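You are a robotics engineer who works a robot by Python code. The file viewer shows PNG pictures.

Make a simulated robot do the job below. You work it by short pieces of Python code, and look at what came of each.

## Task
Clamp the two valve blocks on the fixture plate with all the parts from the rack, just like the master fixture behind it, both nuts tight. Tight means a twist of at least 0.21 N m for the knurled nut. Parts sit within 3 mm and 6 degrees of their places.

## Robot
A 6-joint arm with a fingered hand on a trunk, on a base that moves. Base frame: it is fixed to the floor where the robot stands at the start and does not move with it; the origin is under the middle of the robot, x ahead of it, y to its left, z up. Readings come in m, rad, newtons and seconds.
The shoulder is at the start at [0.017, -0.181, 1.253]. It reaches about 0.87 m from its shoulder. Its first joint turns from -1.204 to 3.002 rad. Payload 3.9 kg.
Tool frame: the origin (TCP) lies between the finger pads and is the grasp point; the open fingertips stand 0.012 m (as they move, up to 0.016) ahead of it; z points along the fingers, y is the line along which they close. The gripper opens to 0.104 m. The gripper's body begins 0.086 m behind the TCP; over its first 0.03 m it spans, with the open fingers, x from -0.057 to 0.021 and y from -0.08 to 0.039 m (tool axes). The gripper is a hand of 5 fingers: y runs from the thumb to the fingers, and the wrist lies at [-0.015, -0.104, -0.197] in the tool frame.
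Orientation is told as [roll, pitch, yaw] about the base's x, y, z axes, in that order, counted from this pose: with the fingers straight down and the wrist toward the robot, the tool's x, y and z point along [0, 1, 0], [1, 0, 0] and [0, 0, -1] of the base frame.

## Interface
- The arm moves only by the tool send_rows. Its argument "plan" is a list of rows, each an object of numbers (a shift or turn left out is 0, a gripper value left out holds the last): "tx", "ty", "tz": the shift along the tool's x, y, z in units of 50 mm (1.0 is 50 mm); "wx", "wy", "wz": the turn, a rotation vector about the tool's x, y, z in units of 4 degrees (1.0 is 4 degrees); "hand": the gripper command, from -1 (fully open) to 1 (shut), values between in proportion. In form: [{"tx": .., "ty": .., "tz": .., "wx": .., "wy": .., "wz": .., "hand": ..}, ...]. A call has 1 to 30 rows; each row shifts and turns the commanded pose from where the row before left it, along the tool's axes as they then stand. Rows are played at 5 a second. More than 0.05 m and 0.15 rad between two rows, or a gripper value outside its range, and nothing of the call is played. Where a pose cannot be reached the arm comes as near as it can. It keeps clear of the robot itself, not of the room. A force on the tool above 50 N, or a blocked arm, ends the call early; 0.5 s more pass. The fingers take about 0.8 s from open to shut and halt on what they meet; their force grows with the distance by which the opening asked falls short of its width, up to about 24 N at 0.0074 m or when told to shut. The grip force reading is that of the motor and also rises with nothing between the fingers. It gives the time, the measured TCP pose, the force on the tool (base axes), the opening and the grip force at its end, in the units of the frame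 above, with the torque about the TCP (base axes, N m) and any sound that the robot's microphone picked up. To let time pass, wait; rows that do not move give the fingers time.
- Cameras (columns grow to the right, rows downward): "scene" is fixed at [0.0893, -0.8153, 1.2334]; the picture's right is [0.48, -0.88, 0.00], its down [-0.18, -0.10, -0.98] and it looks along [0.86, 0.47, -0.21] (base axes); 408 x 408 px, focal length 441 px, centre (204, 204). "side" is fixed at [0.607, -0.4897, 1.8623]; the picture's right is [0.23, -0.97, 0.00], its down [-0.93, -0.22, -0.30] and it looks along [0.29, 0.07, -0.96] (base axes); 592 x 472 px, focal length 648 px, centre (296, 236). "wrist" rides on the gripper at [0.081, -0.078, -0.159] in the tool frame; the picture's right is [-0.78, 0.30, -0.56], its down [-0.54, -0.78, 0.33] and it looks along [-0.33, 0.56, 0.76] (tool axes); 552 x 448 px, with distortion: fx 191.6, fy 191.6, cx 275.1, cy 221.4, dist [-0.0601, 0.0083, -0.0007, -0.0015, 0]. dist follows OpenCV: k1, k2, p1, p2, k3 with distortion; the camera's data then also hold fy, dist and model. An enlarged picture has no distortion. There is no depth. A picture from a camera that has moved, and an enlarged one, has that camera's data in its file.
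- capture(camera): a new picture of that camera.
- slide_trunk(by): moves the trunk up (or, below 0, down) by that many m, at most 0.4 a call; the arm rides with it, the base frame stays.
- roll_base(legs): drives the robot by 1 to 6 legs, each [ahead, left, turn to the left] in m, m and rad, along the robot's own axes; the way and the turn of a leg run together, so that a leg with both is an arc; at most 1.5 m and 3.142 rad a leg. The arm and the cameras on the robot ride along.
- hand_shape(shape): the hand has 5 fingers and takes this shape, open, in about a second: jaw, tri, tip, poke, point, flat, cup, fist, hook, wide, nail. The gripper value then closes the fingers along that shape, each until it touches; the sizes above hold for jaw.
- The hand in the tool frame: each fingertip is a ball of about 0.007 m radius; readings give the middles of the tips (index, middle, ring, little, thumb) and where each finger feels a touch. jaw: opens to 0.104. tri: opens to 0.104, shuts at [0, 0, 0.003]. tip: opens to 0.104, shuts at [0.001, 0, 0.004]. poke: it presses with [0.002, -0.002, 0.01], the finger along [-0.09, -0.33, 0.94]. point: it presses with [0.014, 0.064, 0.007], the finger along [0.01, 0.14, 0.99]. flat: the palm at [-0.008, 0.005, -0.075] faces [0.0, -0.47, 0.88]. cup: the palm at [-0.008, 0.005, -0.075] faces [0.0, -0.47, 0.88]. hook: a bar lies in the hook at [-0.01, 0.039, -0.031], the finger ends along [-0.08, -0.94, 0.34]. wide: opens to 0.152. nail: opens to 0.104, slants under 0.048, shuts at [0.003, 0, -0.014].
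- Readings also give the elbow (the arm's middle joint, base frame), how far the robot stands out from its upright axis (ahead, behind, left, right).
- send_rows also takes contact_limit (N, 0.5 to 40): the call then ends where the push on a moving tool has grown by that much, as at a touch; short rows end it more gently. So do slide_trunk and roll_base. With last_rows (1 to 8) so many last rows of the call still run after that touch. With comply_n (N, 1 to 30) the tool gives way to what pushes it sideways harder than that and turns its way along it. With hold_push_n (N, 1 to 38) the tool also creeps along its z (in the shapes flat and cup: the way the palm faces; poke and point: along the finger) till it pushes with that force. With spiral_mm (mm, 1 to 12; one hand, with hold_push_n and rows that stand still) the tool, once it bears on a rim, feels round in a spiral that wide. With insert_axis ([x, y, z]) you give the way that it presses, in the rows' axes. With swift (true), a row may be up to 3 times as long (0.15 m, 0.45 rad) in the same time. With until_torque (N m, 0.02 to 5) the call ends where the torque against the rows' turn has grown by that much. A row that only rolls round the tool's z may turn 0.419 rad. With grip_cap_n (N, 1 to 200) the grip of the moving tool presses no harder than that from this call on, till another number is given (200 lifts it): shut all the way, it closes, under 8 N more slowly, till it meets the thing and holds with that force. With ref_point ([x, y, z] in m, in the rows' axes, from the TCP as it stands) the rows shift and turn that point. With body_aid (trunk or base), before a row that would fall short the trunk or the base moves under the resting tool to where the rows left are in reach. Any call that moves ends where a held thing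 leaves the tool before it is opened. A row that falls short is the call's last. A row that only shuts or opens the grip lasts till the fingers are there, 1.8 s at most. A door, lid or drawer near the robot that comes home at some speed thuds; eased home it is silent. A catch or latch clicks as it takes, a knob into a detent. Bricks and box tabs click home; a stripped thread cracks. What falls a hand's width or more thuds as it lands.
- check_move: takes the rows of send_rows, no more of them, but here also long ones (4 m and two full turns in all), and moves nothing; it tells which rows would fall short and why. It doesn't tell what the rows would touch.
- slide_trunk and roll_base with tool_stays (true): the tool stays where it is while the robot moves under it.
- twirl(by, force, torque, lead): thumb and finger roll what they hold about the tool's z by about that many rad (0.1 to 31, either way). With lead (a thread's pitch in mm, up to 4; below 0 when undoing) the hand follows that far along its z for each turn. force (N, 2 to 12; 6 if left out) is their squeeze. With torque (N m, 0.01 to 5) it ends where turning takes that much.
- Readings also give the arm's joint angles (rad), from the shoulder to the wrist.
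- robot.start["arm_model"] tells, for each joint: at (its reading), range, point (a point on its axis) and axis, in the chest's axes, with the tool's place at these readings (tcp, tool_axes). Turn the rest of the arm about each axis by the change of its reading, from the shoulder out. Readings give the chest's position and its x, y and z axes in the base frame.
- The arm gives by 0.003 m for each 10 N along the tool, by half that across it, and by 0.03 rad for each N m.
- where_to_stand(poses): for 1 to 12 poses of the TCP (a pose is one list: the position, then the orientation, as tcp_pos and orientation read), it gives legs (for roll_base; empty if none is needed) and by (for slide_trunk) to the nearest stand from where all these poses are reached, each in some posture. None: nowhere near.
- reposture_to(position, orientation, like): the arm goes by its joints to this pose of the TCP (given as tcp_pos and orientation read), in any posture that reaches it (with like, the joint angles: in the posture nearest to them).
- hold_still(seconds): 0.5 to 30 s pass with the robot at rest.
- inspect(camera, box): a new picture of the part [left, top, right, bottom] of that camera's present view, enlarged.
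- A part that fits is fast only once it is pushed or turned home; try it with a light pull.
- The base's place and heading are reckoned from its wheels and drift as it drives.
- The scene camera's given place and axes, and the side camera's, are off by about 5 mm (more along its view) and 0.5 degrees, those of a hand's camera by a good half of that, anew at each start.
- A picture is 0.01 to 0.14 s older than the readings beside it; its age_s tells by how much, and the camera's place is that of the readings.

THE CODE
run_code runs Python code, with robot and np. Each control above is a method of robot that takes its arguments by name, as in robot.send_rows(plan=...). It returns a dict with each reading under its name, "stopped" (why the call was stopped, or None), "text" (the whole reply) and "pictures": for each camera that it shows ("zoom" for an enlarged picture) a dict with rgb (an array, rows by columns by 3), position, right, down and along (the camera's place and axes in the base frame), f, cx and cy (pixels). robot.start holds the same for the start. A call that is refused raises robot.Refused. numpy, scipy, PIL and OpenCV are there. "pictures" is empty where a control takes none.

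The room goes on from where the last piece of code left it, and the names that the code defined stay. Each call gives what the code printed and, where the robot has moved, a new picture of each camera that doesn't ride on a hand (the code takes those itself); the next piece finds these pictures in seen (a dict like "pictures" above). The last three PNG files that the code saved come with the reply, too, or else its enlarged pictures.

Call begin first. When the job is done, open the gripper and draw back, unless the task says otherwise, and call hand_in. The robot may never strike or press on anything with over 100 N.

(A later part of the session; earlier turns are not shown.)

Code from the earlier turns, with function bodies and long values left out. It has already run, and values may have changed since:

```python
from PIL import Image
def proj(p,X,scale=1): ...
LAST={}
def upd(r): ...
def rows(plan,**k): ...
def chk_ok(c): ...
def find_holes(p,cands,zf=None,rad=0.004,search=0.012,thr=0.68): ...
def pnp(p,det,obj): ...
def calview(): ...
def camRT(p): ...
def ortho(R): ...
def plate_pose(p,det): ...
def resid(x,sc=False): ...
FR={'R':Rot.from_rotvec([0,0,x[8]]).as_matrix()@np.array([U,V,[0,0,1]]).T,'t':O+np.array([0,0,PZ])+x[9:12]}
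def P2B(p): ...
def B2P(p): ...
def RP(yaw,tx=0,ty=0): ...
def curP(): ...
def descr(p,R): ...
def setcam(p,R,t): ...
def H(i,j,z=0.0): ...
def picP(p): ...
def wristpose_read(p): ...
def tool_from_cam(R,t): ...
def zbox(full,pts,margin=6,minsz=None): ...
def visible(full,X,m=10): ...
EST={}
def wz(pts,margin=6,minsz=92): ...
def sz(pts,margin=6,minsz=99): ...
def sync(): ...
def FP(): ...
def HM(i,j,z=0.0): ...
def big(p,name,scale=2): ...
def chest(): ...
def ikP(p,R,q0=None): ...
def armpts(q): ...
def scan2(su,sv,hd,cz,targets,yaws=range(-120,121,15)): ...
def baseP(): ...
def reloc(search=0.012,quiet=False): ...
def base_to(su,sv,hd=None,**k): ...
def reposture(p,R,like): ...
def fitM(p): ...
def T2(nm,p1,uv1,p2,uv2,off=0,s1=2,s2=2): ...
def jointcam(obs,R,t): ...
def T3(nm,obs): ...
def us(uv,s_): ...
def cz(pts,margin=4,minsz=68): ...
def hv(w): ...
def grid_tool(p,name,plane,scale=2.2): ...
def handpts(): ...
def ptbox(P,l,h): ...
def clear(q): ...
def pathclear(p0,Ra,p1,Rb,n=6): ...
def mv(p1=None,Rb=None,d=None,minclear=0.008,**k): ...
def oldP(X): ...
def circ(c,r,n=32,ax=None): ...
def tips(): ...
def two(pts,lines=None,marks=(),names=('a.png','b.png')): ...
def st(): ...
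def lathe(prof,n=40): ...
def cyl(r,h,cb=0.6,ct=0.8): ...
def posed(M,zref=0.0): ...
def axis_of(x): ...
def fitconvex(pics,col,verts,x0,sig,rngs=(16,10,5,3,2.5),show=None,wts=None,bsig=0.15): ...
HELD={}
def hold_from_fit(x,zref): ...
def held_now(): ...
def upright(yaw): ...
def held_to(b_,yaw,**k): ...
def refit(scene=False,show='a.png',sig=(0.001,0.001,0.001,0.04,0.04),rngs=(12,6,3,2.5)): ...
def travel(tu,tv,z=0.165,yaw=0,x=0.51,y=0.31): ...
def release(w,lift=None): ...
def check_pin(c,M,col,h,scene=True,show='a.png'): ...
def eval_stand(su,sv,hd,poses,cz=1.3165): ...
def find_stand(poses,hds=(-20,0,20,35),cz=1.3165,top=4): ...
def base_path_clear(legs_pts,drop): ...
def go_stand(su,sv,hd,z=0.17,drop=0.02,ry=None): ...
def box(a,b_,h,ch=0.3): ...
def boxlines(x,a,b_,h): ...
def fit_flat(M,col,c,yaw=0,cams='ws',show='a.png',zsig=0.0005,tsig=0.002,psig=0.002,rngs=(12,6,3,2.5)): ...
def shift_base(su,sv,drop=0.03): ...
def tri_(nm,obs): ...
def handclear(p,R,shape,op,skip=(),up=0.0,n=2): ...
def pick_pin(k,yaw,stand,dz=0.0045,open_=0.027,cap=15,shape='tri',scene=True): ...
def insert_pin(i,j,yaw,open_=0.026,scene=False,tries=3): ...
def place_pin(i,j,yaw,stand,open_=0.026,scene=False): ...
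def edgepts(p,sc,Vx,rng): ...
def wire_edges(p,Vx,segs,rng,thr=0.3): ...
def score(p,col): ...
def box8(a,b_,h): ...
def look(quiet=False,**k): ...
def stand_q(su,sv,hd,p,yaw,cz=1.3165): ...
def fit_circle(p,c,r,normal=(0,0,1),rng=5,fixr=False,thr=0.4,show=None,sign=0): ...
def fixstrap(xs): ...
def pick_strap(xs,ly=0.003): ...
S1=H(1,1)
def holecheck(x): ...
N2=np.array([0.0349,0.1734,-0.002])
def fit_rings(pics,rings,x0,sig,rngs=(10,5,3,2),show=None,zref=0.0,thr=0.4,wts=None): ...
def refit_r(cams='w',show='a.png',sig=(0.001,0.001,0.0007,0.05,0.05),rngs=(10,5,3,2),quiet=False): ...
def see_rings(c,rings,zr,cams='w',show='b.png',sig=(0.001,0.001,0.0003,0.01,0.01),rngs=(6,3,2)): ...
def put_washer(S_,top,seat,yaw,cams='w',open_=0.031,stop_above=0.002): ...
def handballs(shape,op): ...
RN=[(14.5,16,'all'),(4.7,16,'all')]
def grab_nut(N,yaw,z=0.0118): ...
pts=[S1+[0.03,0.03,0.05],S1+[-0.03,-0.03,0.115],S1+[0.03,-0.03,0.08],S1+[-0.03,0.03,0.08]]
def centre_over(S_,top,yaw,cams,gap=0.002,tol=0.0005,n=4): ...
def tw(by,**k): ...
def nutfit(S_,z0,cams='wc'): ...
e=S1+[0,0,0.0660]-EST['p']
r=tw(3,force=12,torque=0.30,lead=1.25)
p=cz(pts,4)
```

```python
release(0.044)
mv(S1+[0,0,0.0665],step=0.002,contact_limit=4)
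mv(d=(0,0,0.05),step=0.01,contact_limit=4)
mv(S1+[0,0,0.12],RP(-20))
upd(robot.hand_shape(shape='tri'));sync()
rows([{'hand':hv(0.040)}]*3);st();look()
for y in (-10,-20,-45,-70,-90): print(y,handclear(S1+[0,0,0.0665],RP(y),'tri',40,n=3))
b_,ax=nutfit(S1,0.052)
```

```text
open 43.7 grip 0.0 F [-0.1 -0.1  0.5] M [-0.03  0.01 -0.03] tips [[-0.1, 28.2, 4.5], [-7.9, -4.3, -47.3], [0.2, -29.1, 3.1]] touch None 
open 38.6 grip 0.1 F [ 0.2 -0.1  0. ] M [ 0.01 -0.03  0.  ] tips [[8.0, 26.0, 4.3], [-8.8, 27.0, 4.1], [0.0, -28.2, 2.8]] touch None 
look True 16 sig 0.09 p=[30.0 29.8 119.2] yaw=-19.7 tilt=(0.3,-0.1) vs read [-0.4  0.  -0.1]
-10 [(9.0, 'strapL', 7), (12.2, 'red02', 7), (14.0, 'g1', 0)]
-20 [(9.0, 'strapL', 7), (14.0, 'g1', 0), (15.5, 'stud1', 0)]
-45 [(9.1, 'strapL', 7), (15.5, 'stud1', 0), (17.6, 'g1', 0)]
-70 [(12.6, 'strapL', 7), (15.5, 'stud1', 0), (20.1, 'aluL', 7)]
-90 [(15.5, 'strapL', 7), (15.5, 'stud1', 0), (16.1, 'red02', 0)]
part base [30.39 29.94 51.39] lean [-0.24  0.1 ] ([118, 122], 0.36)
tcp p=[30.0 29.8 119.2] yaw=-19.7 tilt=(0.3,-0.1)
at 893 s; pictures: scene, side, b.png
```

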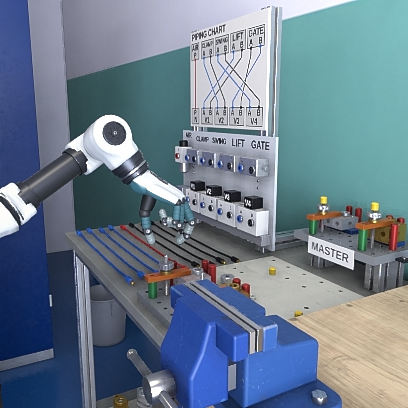

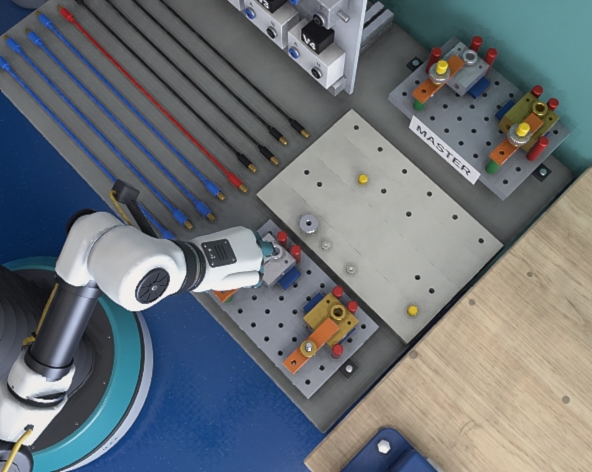

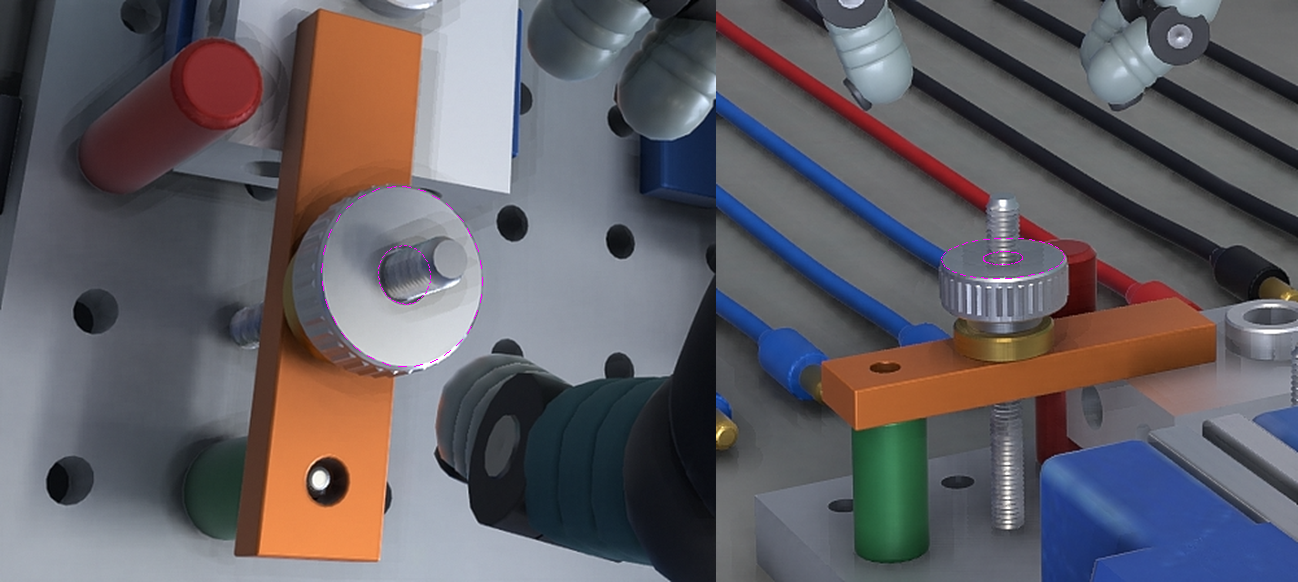

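```python
def meanFM(n=8):
    F=[];M=[]
    for i in range(n):
        r=upd(robot.hold_still(seconds=0.5));F.append(r.get('mean force',r['wrist_force']));M.append(r['moment'])
    return FR['R'].T@np.mean(F,0),FR['R'].T@np.mean(M,0),np.std(np.array(M)[:,2])
def down_on_nut(S_,z,yaw):
    R=RP(yaw);p=S_+[0,0,z]-R@[0,0.0003,0]
    mv(p+[0,0,0.018],R,step=0.012);look(quiet=True)
    mv(p+[0,0,0.002],R,step=0.004,contact_limit=3);look(quiet=True)
    e=p-EST['p'];mv(d=e*[0.7,0.7,1],step=0.002,contact_limit=2.5);look()
down_on_nut(S1,0.0648,-20)
print('zero',meanFM(6))
rows([{'hand':hv(0.031)},{'hand':hv(0.026)},{'hand':1},{'hand':1},{'hand':1}],grip_cap_n=200);st();look()
print(meanFM(4))
npts=[S1+[0.025,0.025,0.04],S1+[-0.025,-0.025,0.09],S1+[0.025,-0.025,0.06],S1+[-0.025,0.025,0.06]]
big(cz(npts,5),'c.png',2);big(wz(npts,4),'a.png',2)
```

```text
look True 9 sig 0.08 p=[30.9 29.6 65.1] yaw=-19.8 tilt=(-0.4,-0.1) vs read [-0.2 -1.   0.1]
zero (array([-0.0673,  0.0517,  0.2167]), array([-0.0107, -0.0049,  0.0033]), np.float64(0.018856180831641266))
open 23.0 grip 23.9 F [-1.2 -2.1  0.1] M [0.03 0.02 0.02] tips [[7.7, 18.0, 2.7], [-9.9, 16.7, 3.0], [0.5, -17.9, 1.9]] touch [[0.006, 0.014, 0.002], [-0.0071, 0.0138, 0.0034], None, None, [-0.001, -0.0126, 0.0018]] 
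look True 7 sig 0.12 p=[30.0 28.6 65.4] yaw=-19.7 tilt=(-0.4,-0.1) vs read [ 0.2 -0.5  0.3]
(array([-2.7569, -2.6274,  0.16  ]), array([-0.0114,  0.0314,  0.0175]), np.float64(0.02384848003542364))
at 904 s; pictures: scene, side, c.png, a.png
```

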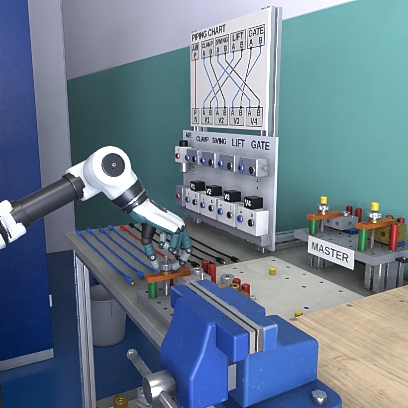

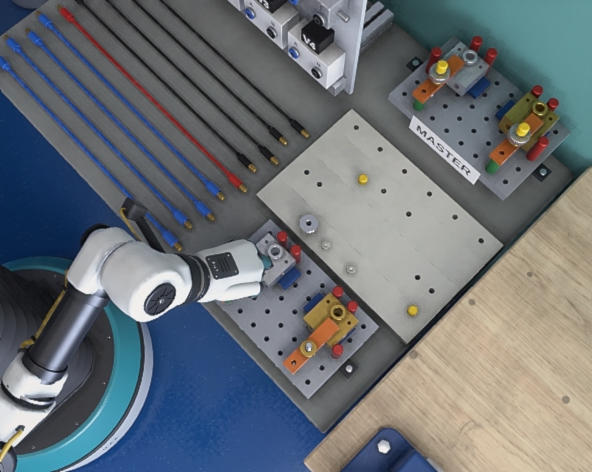

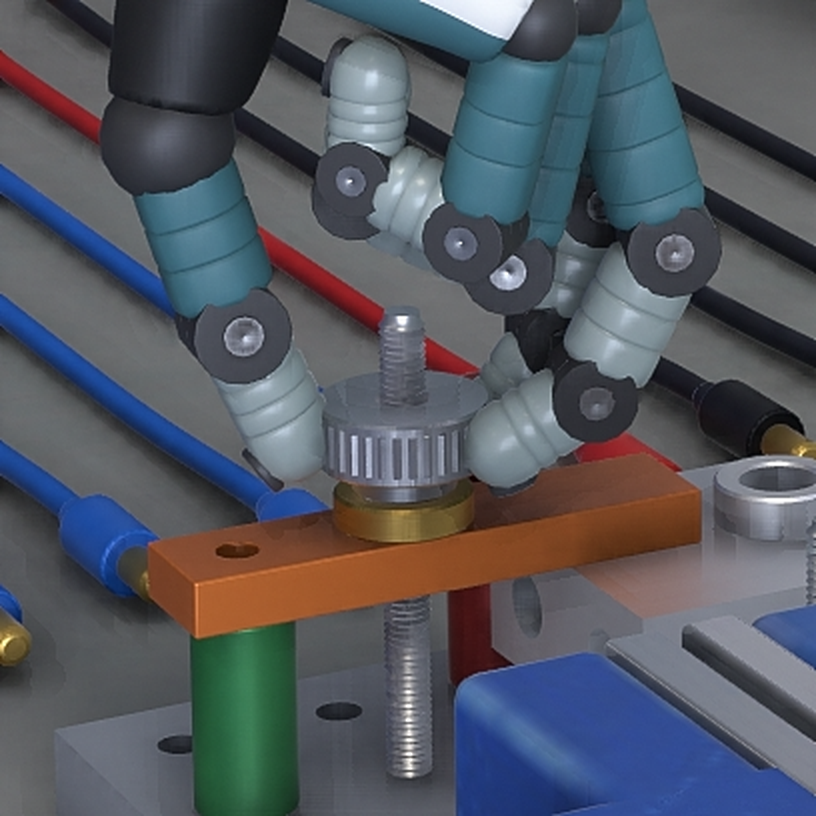

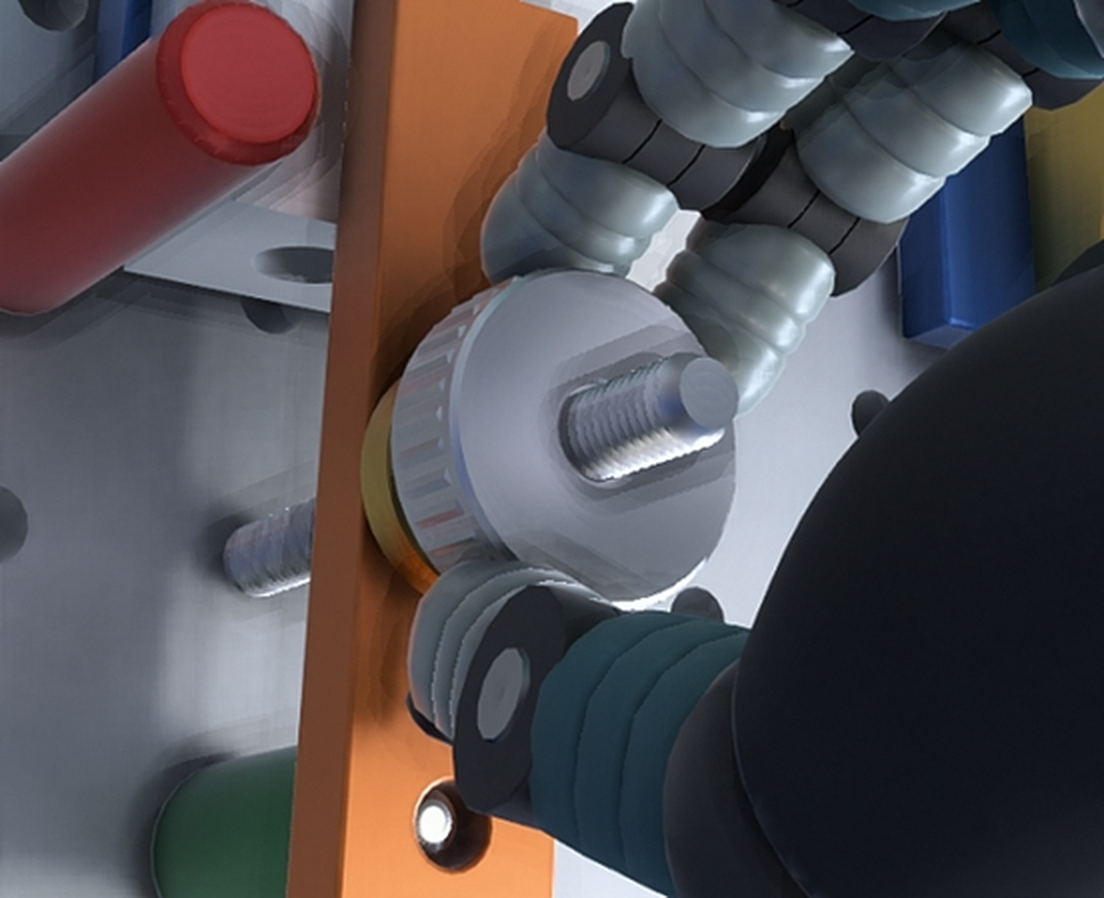

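```python
def torque_up(S_,goal=0.32,stepdeg=2,nmax=20,cam=True):
    ref=EST['R'].T@(np.r_[S_[:2],EST['p'][2]]-EST['p']);ref=[float(np.clip(x,-0.002,0.002)) for x in ref];ref[2]=0.0
    log=[];ims=[]
    for k in range(nmax):
        r=rows([{'wz':stepdeg/4},{'tx':0.0}],ref_point=ref);sync()
        F,M,s=meanFM(3);log.append((k+1)*stepdeg)
        print((k+1)*stepdeg,'Mz %.3f'%M[2],'F',F.round(1),'grip',LAST['grasp_force'],'open',LAST['opening'],r['stopped'],r.get('sound',''))
        if r['stopped'] or M[2]>=goal or np.linalg.norm(F)>12: break
    return M[2]
pre=cz(npts,5)
m=torque_up(S1,nmax=10);st()
post=cz(npts,5)
Image.fromarray(np.hstack([pre['rgb'],post['rgb']])).resize((1632,816),Image.LANCZOS).save('c.png')
```

```text
2 Mz -0.027 F [-1.8 -1.9  0.5] grip 23.9 open 0.0228 None 
4 Mz 0.067 F [-2.2 -1.9  1.1] grip 24.0 open 0.0228 None 
6 Mz 0.147 F [-1.5 -2.   0. ] grip 24.5 open 0.0228 None 
8 Mz 0.153 F [-0.7 -2.6  0.2] grip 23.9 open 0.0224 None 
10 Mz 0.267 F [-1.2 -3.1 -0.2] grip 24.4 open 0.0223 None 
12 Mz 0.227 F [-1.4 -2.5 -0.2] grip 24.0 open 0.0221 None 
14 Mz 0.177 F [-2.3 -2.1  0.4] grip 23.9 open 0.0217 None 
16 Mz 0.137 F [-3.4 -1.7  0.4] grip 24.4 open 0.021 None 
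18 Mz 0.180 F [-3.8 -1.6 -0.2] grip 23.6 open 0.0219 None 
20 Mz 0.287 F [-3.5 -2.4  0. ] grip 24.3 open 0.0215 None 
open 21.5 grip 24.3 F [-3.3 -2.7 -0.1] M [-0.01  0.    0.26] tips [[9.5, 17.5, 3.2], [-9.1, 18.5, 3.4], [-0.8, -18.5, 2.5]] touch [[0.0059, 0.0142, 0.003], [-0.0073, 0.0141, 0.0029], None, None, [0.0003, -0.0139, 0.0011]]
at 925 s; pictures: scene, side, c.png
```

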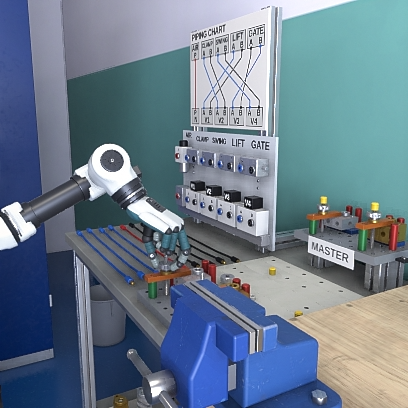

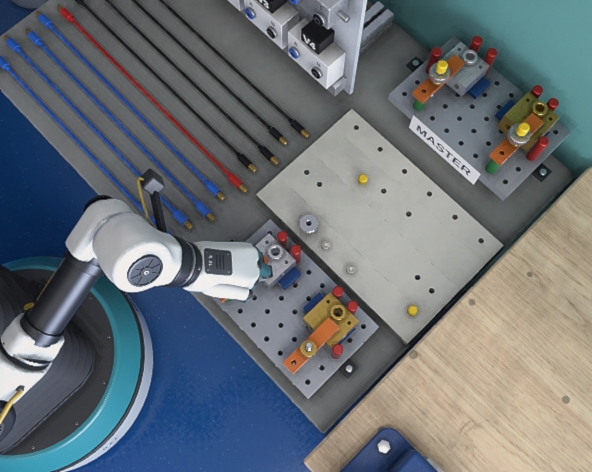

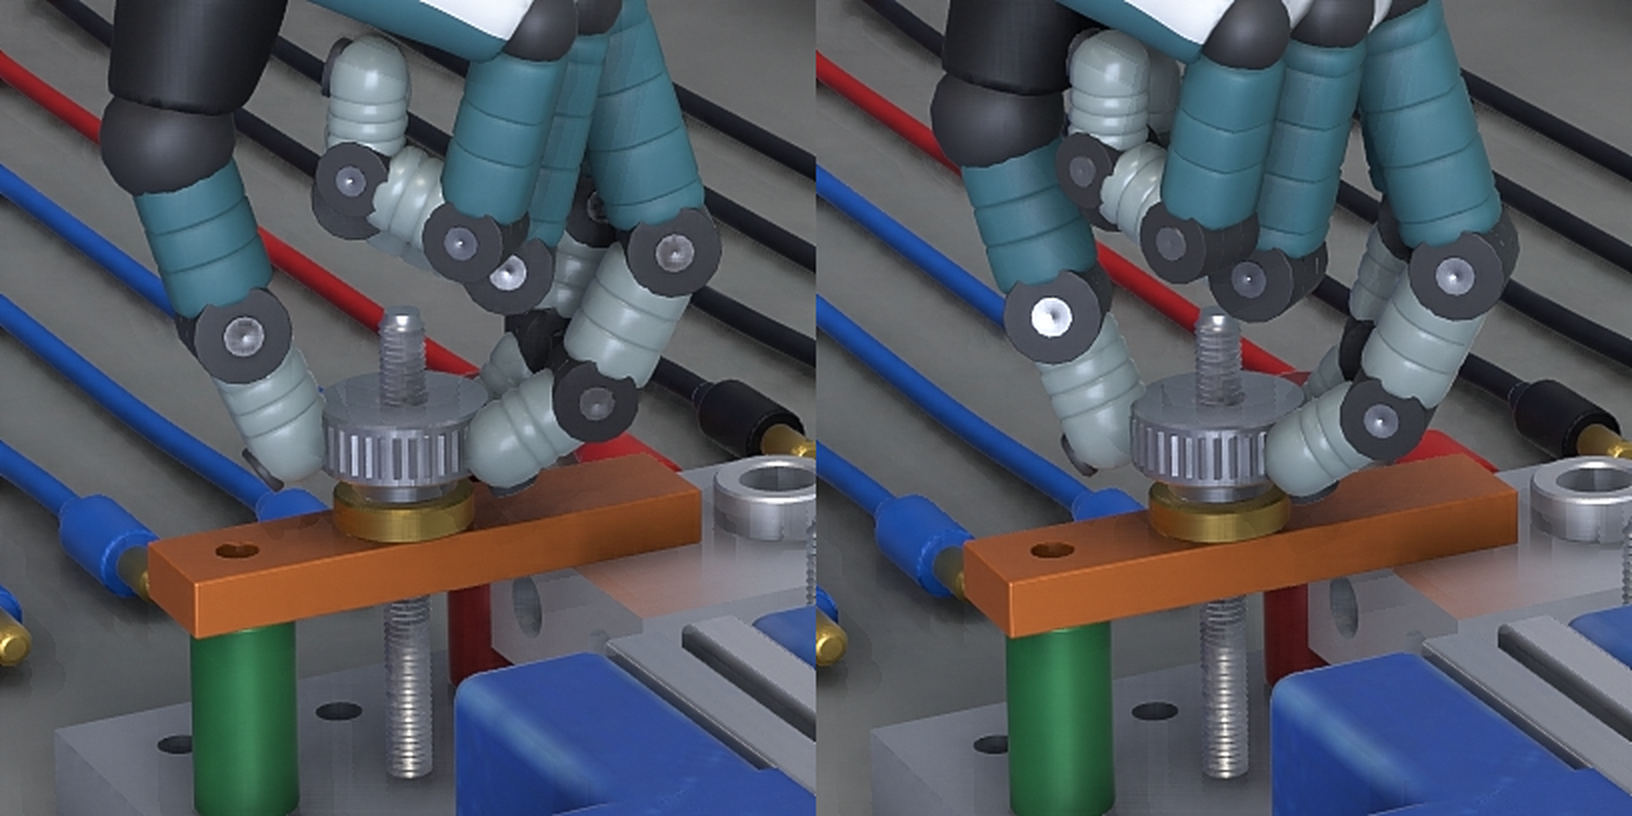

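```python
from scipy.ndimage import map_coordinates
def ribprof(p,S_,zmid,a0=-45,a1=45,r=0.0149):
    d=p['position']-S_;az=np.arctan2(d[1],d[0]);A=np.radians(np.arange(a0,a1,0.5));g=p['rgb'].astype(float).mean(2);out=0
    for z in (zmid-0.002,zmid-0.001,zmid,zmid+0.001,zmid+0.002):
        P=np.c_[S_[0]+r*np.cos(az+A),S_[1]+r*np.sin(az+A),np.full(len(A),z)];uv=proj(p,P)
        out=out+map_coordinates(g,[uv[:,1],uv[:,0]],order=1)/5
    return np.degrees(A),out
def phase(p,S_,zmid,N=24,a0=-45,a1=15):
    A,g=ribprof(p,S_,zmid,a0,a1);g=g-np.polyval(np.polyfit(A,g,2),A);w=np.hanning(len(A))
    c=(g*w*np.exp(-1j*np.radians(A)*N)).sum();return -np.degrees(np.angle(c))/N,abs(c)/w.sum()
for N in (18,20,22,24,26,28,30,32): print(N,np.round(phase(pre,S1,0.062,N),2),np.round(phase(post,S1,0.062,N),2))
```

```text
18 [-4.45  1.04] [-8.43  3.4 ]
20 [-5.2   1.52] [7.86 2.41]
22 [-6.46  3.21] [2.54 0.48]
24 [7.43 6.22] [-3.47  3.63]
26 [ 5.41 10.18] [-4.68  8.48]
28 [ 3.73 14.11] [-5.56 13.29]
30 [ 2.31 16.75] [ 5.71 16.57]
32 [ 1.07 17.01] [ 4.34 17.13]
at 925 s; pictures: none, as the robot has not moved
```

```python
def torque_track(S_,zmid,goal=0.32,stepdeg=2,nmax=10,a0=-50,a1=5,track=True):
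    ref=EST['R'].T@(np.r_[S_[:2],EST['p'][2]]-EST['p']);ref=[float(np.clip(x,-0.002,0.002)) for x in ref];ref[2]=0.0
    q=[S_+[0.025,0.025,zmid-0.022],S_+[-0.025,-0.025,zmid+0.028],S_+[0.025,-0.025,zmid],S_+[-0.025,0.025,zmid]]
    ph=lambda:phase(cz(q,5),S_,zmid,31.5,a0,a1) if track else (0,0)
    last=ph()[0];tot=0
    for k in range(nmax):
        r=rows([{'wz':stepdeg/4},{'tx':0.0}],ref_point=ref);sync();m0=r['moment'][2]
        F,M,s=meanFM(3);a,amp=ph();P_=360/31.5;tot+=(a-last+P_/2)%P_-P_/2;last=a
        print((k+1)*stepdeg,'M0 %.2f Mz %.3f'%(m0,M[2]),'nut %.1f (%.0f)'%(tot,amp),'F',F.round(1),'grip',LAST['grasp_force'],'open',LAST['opening'],r['stopped'],r.get('sound',''))
        if r['stopped'] or M[2]>=goal or np.linalg.norm(F)>12: break
    return M[2]
look();m=torque_track(S1,0.062,nmax=10);st();look();big(cz(npts,5),'c.png',2)
```

```text
look True 7 sig 0.10 p=[29.1 29.5 65.4] yaw=-39.1 tilt=(-0.4,-0.2) vs read [ 1.   0.4 -0.4]
2 M0 0.30 Mz 0.293 nut -3.0 (19) F [-3.5 -2.1  0.1] grip 23.8 open 0.0215 None 
4 M0 0.29 Mz 0.267 nut -6.1 (19) F [-0.8 -3.2  0.4] grip 23.9 open 0.0218 None 
6 M0 0.30 Mz 0.303 nut -8.6 (18) F [-0.9 -3.3  0. ] grip 24.0 open 0.0218 None 
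8 M0 0.29 Mz 0.280 nut -11.8 (19) F [-1.4 -3.4  0. ] grip 24.0 open 0.0219 None 
10 M0 0.28 Mz 0.303 nut -11.8 (19) F [-1.9 -3.1  0.3] grip 24.0 open 0.0219 None 
12 M0 0.30 Mz 0.323 nut -13.0 (18) F [-2.2 -2.8  0. ] grip 23.9 open 0.0219 None 
open 21.9 grip 23.9 F [-2.4 -2.4  0.2] M [ 0.03 -0.01  0.33] tips [[9.5, 17.5, 3.2], [-7.2, 18.5, 2.8], [0.1, -17.8, 2.1]] touch [[0.0063, 0.0158, 0.0033], [-0.0075, 0.0146, 0.0028], None, None, [0.0011, -0.0127, 0.0016]] 
look True 5 sig 0.11 p=[28.8 29.2 65.4] yaw=-51.1 tilt=(-0.3,0.2) vs read [0.3 1.4 0.4]
at 937 s; pictures: scene, side, c.png
```

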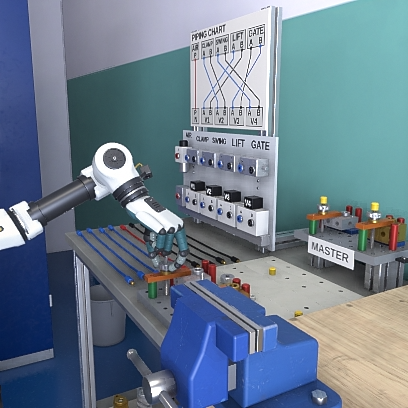

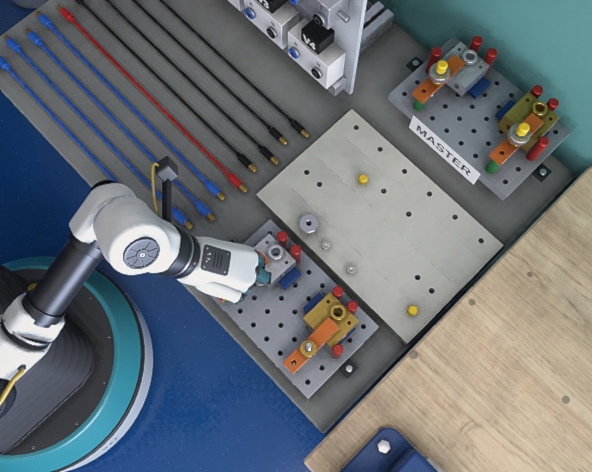

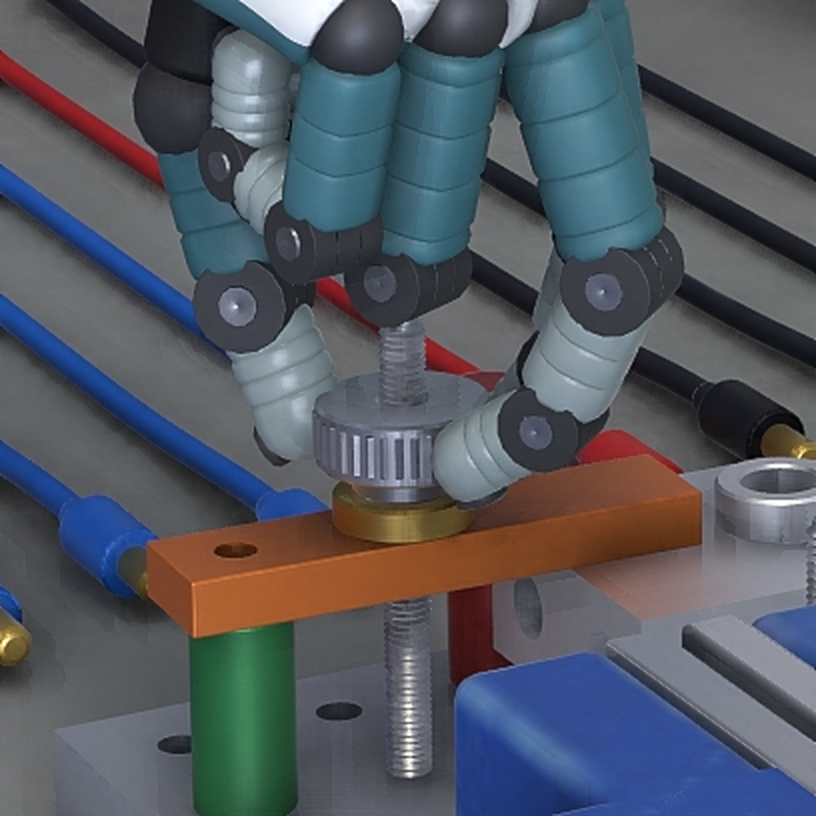

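```python
m=torque_track(S1,0.062,goal=0.36,nmax=7,a0=-65,a1=-10);st();print(meanFM(6))
```

```text
2 M0 0.35 Mz 0.337 nut -3.7 (18) F [-3.7 -2.7  0.1] grip 24.2 open 0.0219 None 
4 M0 0.32 Mz 0.350 nut -5.3 (15) F [-2.6 -4.8  0.6] grip 23.7 open 0.0218 None 
6 M0 0.32 Mz 0.320 nut -8.1 (16) F [-3.3 -3.9  0.1] grip 23.7 open 0.0218 None 
8 M0 0.32 Mz 0.330 nut -9.4 (16) F [-2.9 -5.   0. ] grip 24.2 open 0.0218 None 
10 M0 0.33 Mz 0.333 nut -9.6 (16) F [-2.1 -3.2  0.3] grip 24.9 open 0.0219 None 
12 M0 0.34 Mz 0.363 nut -13.7 (17) F [-4.5 -4.1  0.8] grip 24.1 open 0.0219 None 
open 21.9 grip 24.1 F [-4.5 -4.3  0.9] M [-0.    0.02  0.33] tips [[9.5, 17.5, 3.2], [-9.1, 18.4, 3.5], [0.6, -18.0, 2.6]] touch [[0.0062, 0.0147, 0.003], [-0.0072, 0.0136, 0.0032], None, None, [0.0005, -0.0141, 0.0009]] 
(array([-4.5906, -4.2153,  0.7117]), array([ 0.0122, -0.0219,  0.3533]), np.float64(0.01972026594366538))
at 952 s; pictures: scene, side, 2017_zoom.png, 2022_zoom.png, 2027_zoom.png
```

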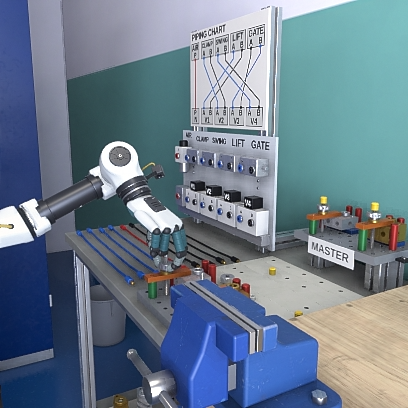

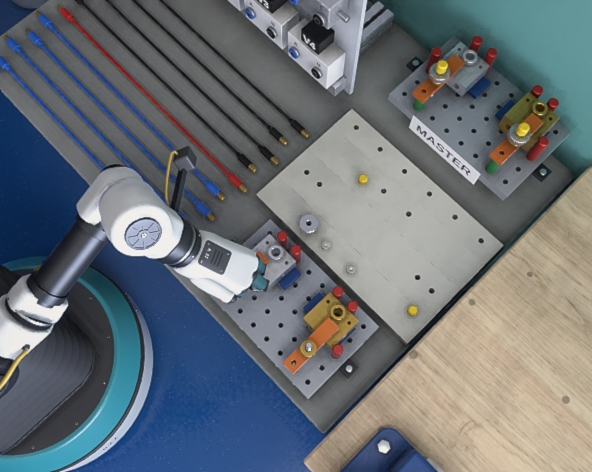

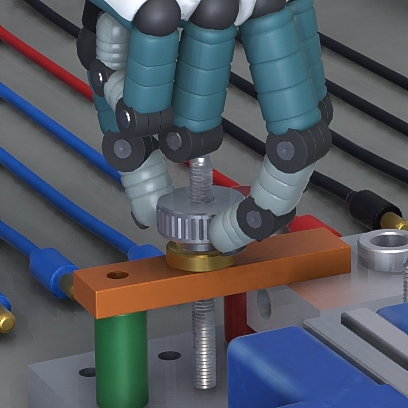

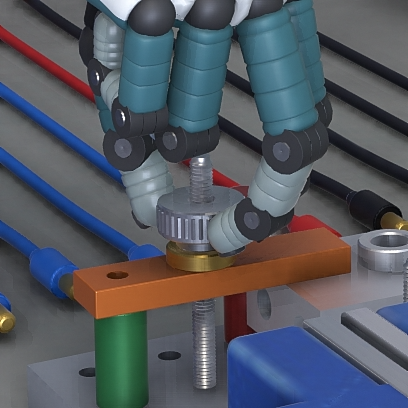

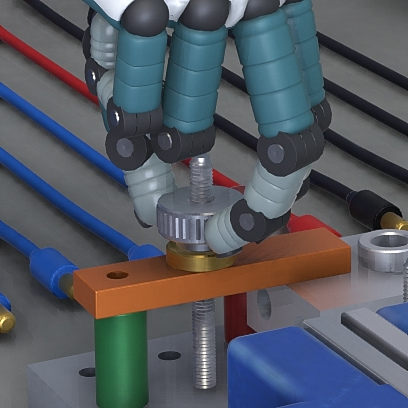

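```python
ph0=phase(cz(npts,5),S1,0.062,31.5,-65,-10)
release(0.042);look()
print('rib',ph0,phase(cz(npts,5),S1,0.062,31.5,-65,-10))
mv(d=(0,0,0.06),step=0.01,contact_limit=4);look()
b_,ax=nutfit(S1,0.052)
mv(N2+[0,0,0.12],RP(-45))
upd(robot.hand_shape(shape='tip'));sync()
rows([{'hand':hv(0.038)}]*3);st();look()
b_,ax=see_rings(N2,RN,0.016,sig=(0.002,0.002,0.0003,0.01,0.01),show='a.png')
```

```text
open 43.5 grip 0.0 F [-0.6 -0.9  0.1] M [ 0.    0.05 -0.03] tips [[9.0, 28.0, 3.2], [-8.6, 28.0, 4.0], [0.4, -29.0, 3.7]] touch None 
look True 6 sig 0.10 p=[29.0 30.8 64.8] yaw=-63.5 tilt=(-0.0,0.1) vs read [0.3 0.7 1.1]
rib (np.float64(1.1388753565110346), np.float64(17.375920651994768)) (np.float64(2.1231415184411935), np.float64(17.274143307890554))
look True 12 sig 0.08 p=[29.8 30.6 125.2] yaw=-63.9 tilt=(-0.3,-0.3) vs read [0.1 1.5 0.7]
part base [30.28 29.78 51.28] lean [ 0.06 -0.34] ([115, 122], 0.37)
tcp p=[29.8 30.6 125.2] yaw=-63.9 tilt=(-0.3,-0.3)
open 35.9 grip 0.0 F [0.2 0.1 0. ] M [ 0.01 -0.02  0.05] tips [[-0.2, 25.0, 3.8], [-9.3, -3.6, -46.9], [-0.1, -27.1, 3.1]] touch None 
look True 24 sig 0.04 p=[34.5 172.9 118.0] yaw=-44.9 tilt=(-0.1,0.3) vs read [1.1 1.  0.2]
part base [ 34.94 173.23  -2.33] lean [0.33 0.08] ([128], 0.11)
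at 962 s; pictures: scene, side, b.png, a.png
```

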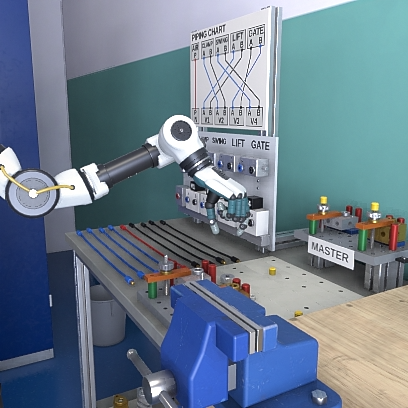

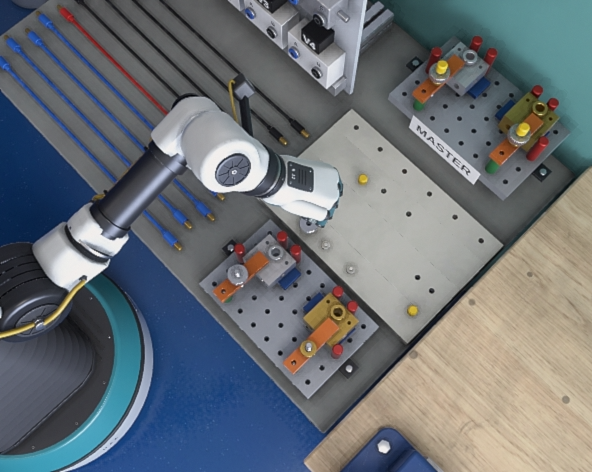

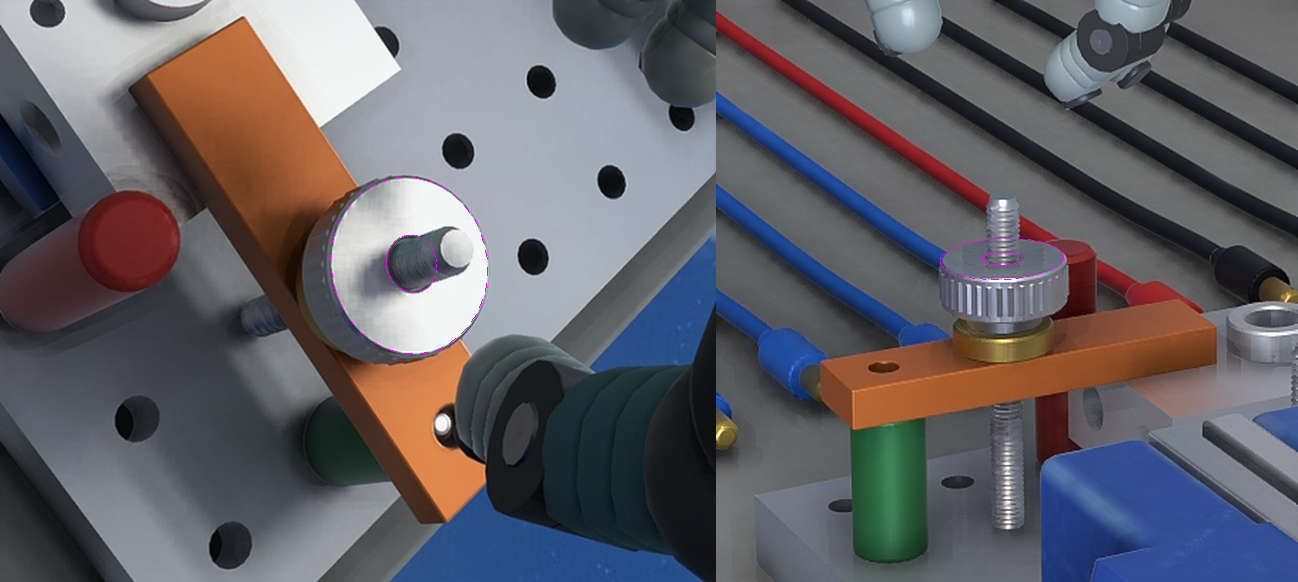

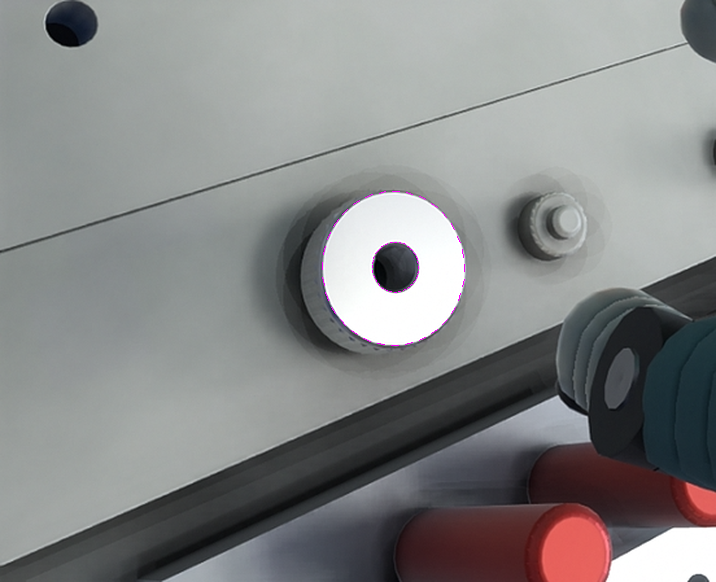

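```python
N2=np.array([0.0349,0.1732,-0.002])
rows([{'hand':hv(0.039)}]*2);st()
R=RP(-45);p=np.r_[N2[:2],0]-R@[0.0005,0,0]
mv(p+[0,0,0.06],R,step=0.02);look(quiet=True)
r=mv(p+[0,0,0.028],R,step=0.005,contact_limit=2);look();st()
q=[N2+[0.05,0.03,0.0],N2+[-0.03,-0.07,0.09],N2+[0.05,-0.07,0.0],N2+[-0.03,0.03,0.09]]
big(cz(q,4),'c.png',2);big(wz(q,2),'a.png',2)
```

```text
open 38.8 grip 0.0 F [0.  0.  0.2] M [-0.04 -0.   -0.02] tips [[0.1, 26.0, 3.6], [-9.3, -3.6, -46.9], [-0.1, -27.1, 3.1]] touch None 
look True 15 sig 0.04 p=[34.8 173.3 27.8] yaw=-45.4 tilt=(0.2,0.2) vs read [-0.   1.1  0.4]
open 39.0 grip 0.0 F [ 0.2 -0.6 -0.6] M [-0.03  0.01  0.01] tips [[0.2, 27.6, 4.2], [-9.3, -3.6, -46.9], [-0.1, -27.1, 3.1]] touch None
at 966 s; pictures: scene, side, c.png, a.png
```

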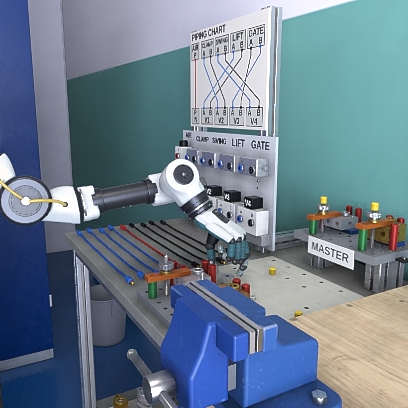

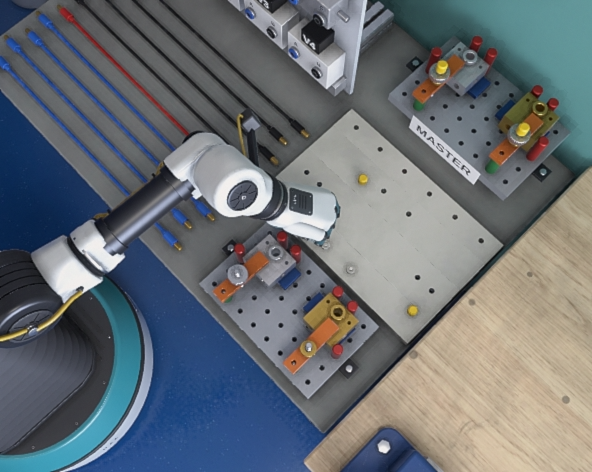

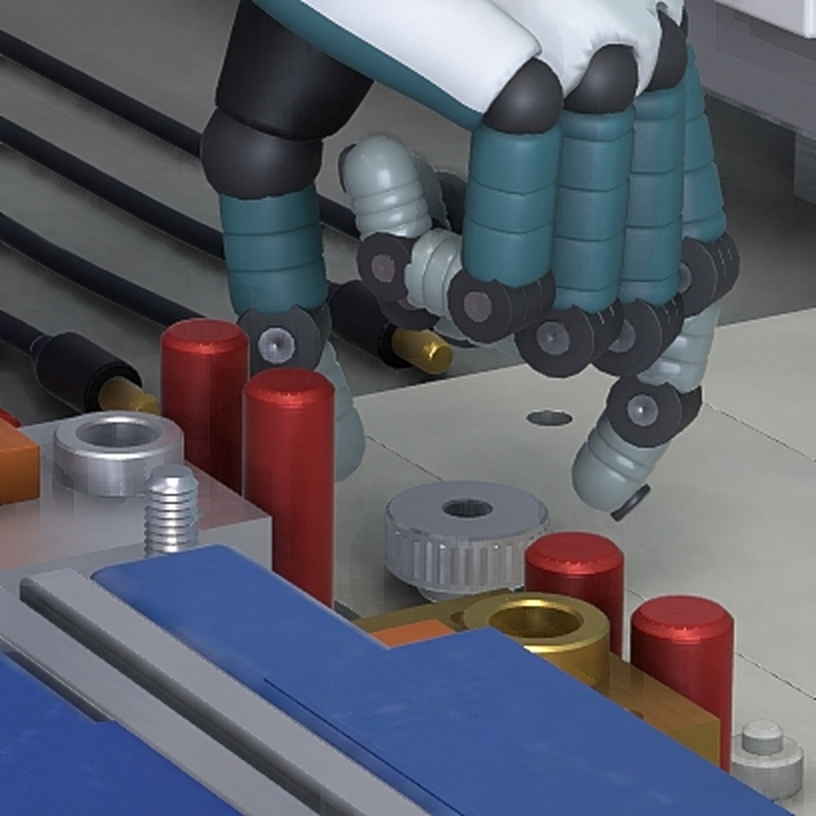

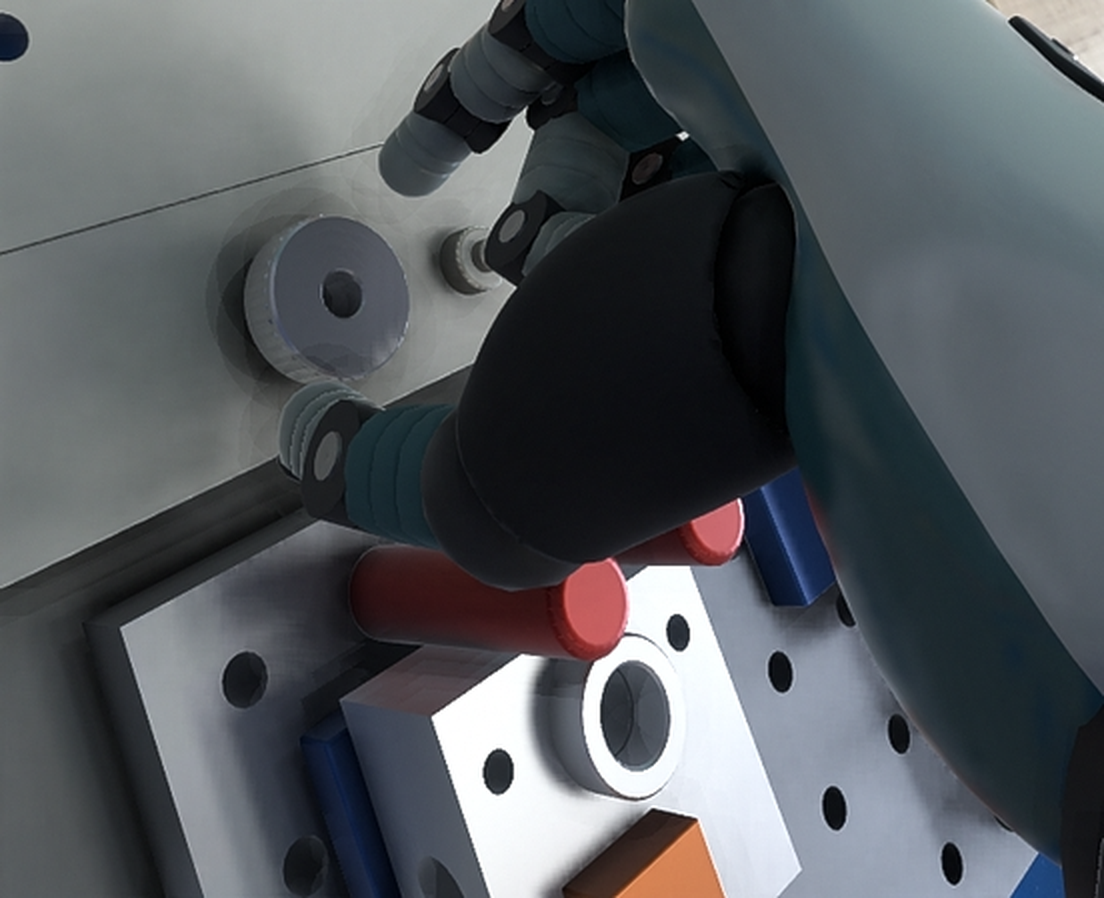

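```python
R=RP(-44);p=np.r_[N2[:2],0]-R@[0.0005,0,0];z=0.0118
r=mv(p+[0,0,z+0.003],R,step=0.003,contact_limit=2);look()
assert not r['stopped']
e=p+[0,0,z]-EST['p'];r=mv(d=e*[0.7,0.7,1],step=0.0015,contact_limit=2);look();st()
big(cz(q,4),'c.png',2)
assert abs(EST['p'][2]-z)<0.0012 and np.hypot(*(EST['p']-p)[:2])<0.0013
rows([{'hand':hv(0.031)},{'hand':hv(0.027)},{'hand':1},{'hand':1},{'hand':1}],grip_cap_n=10);st();look(quiet=True)
HELD.clear();HELD.update(rings=RN,zref=0.016,b=EST['R'].T@(N2-EST['p']),ax=EST['R'].T@np.array([0,0,1.]))
refit_r('w',show='b.png')
mv(d=(0,0,0.016),step=0.004,contact_limit=4);st();look();refit_r('wc')
```

```text
look True 12 sig 0.04 p=[35.4 172.8 14.6] yaw=-43.9 tilt=(-0.2,-0.1) vs read [1.  1.6 0.5]
look True 12 sig 0.04 p=[35.3 172.3 12.0] yaw=-43.9 tilt=(-0.2,-0.1) vs read [-0.2  0.2 -0. ]
open 39.0 grip 0.1 F [ 0.4 -0.7  0.3] M [ 0.01 -0.   -0.02] tips [[0.2, 27.6, 4.2], [-9.3, -3.6, -46.9], [-0.1, -27.1, 3.1]] touch None 
open 28.5 grip 9.9 F [-0.  -0.   0.3] M [0.01 0.02 0.02] tips [[0.5, 19.5, 3.2], [-7.7, -3.2, -57.5], [0.0, -18.4, 2.2]] touch [[0.0012, 0.0144, 0.0028], None, None, None, [-0.0002, -0.0142, 0.0017]] 
held base [ 35.63 174.06  -2.67] lean [ 1.04 -0.  ] in tool [ 1.   1.1 15. ] ([138], 0.37)
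open 28.4 grip 10.2 F [ 0.   0.9 -0.4] M [ 0.   -0.04  0.01] tips [[0.5, 19.5, 3.2], [-7.6, -3.4, -58.2], [0.0, -18.4, 2.2]] touch [[0.0003, 0.015, 0.0027], None, None, None, [-0.0006, -0.0145, 0.0023]] 
look True 17 sig 0.04 p=[35.5 173.1 27.9] yaw=-43.9 tilt=(-0.2,-0.1) vs read [ 0.7 -0.1  0.1]
held base [ 35.64 174.21  13.38] lean [-0.4   1.59] in tool [ 0.7  0.9 14.5] ([137, 124], 0.22)
at 971 s; pictures: scene, side, c.png, b.png, a.png
```

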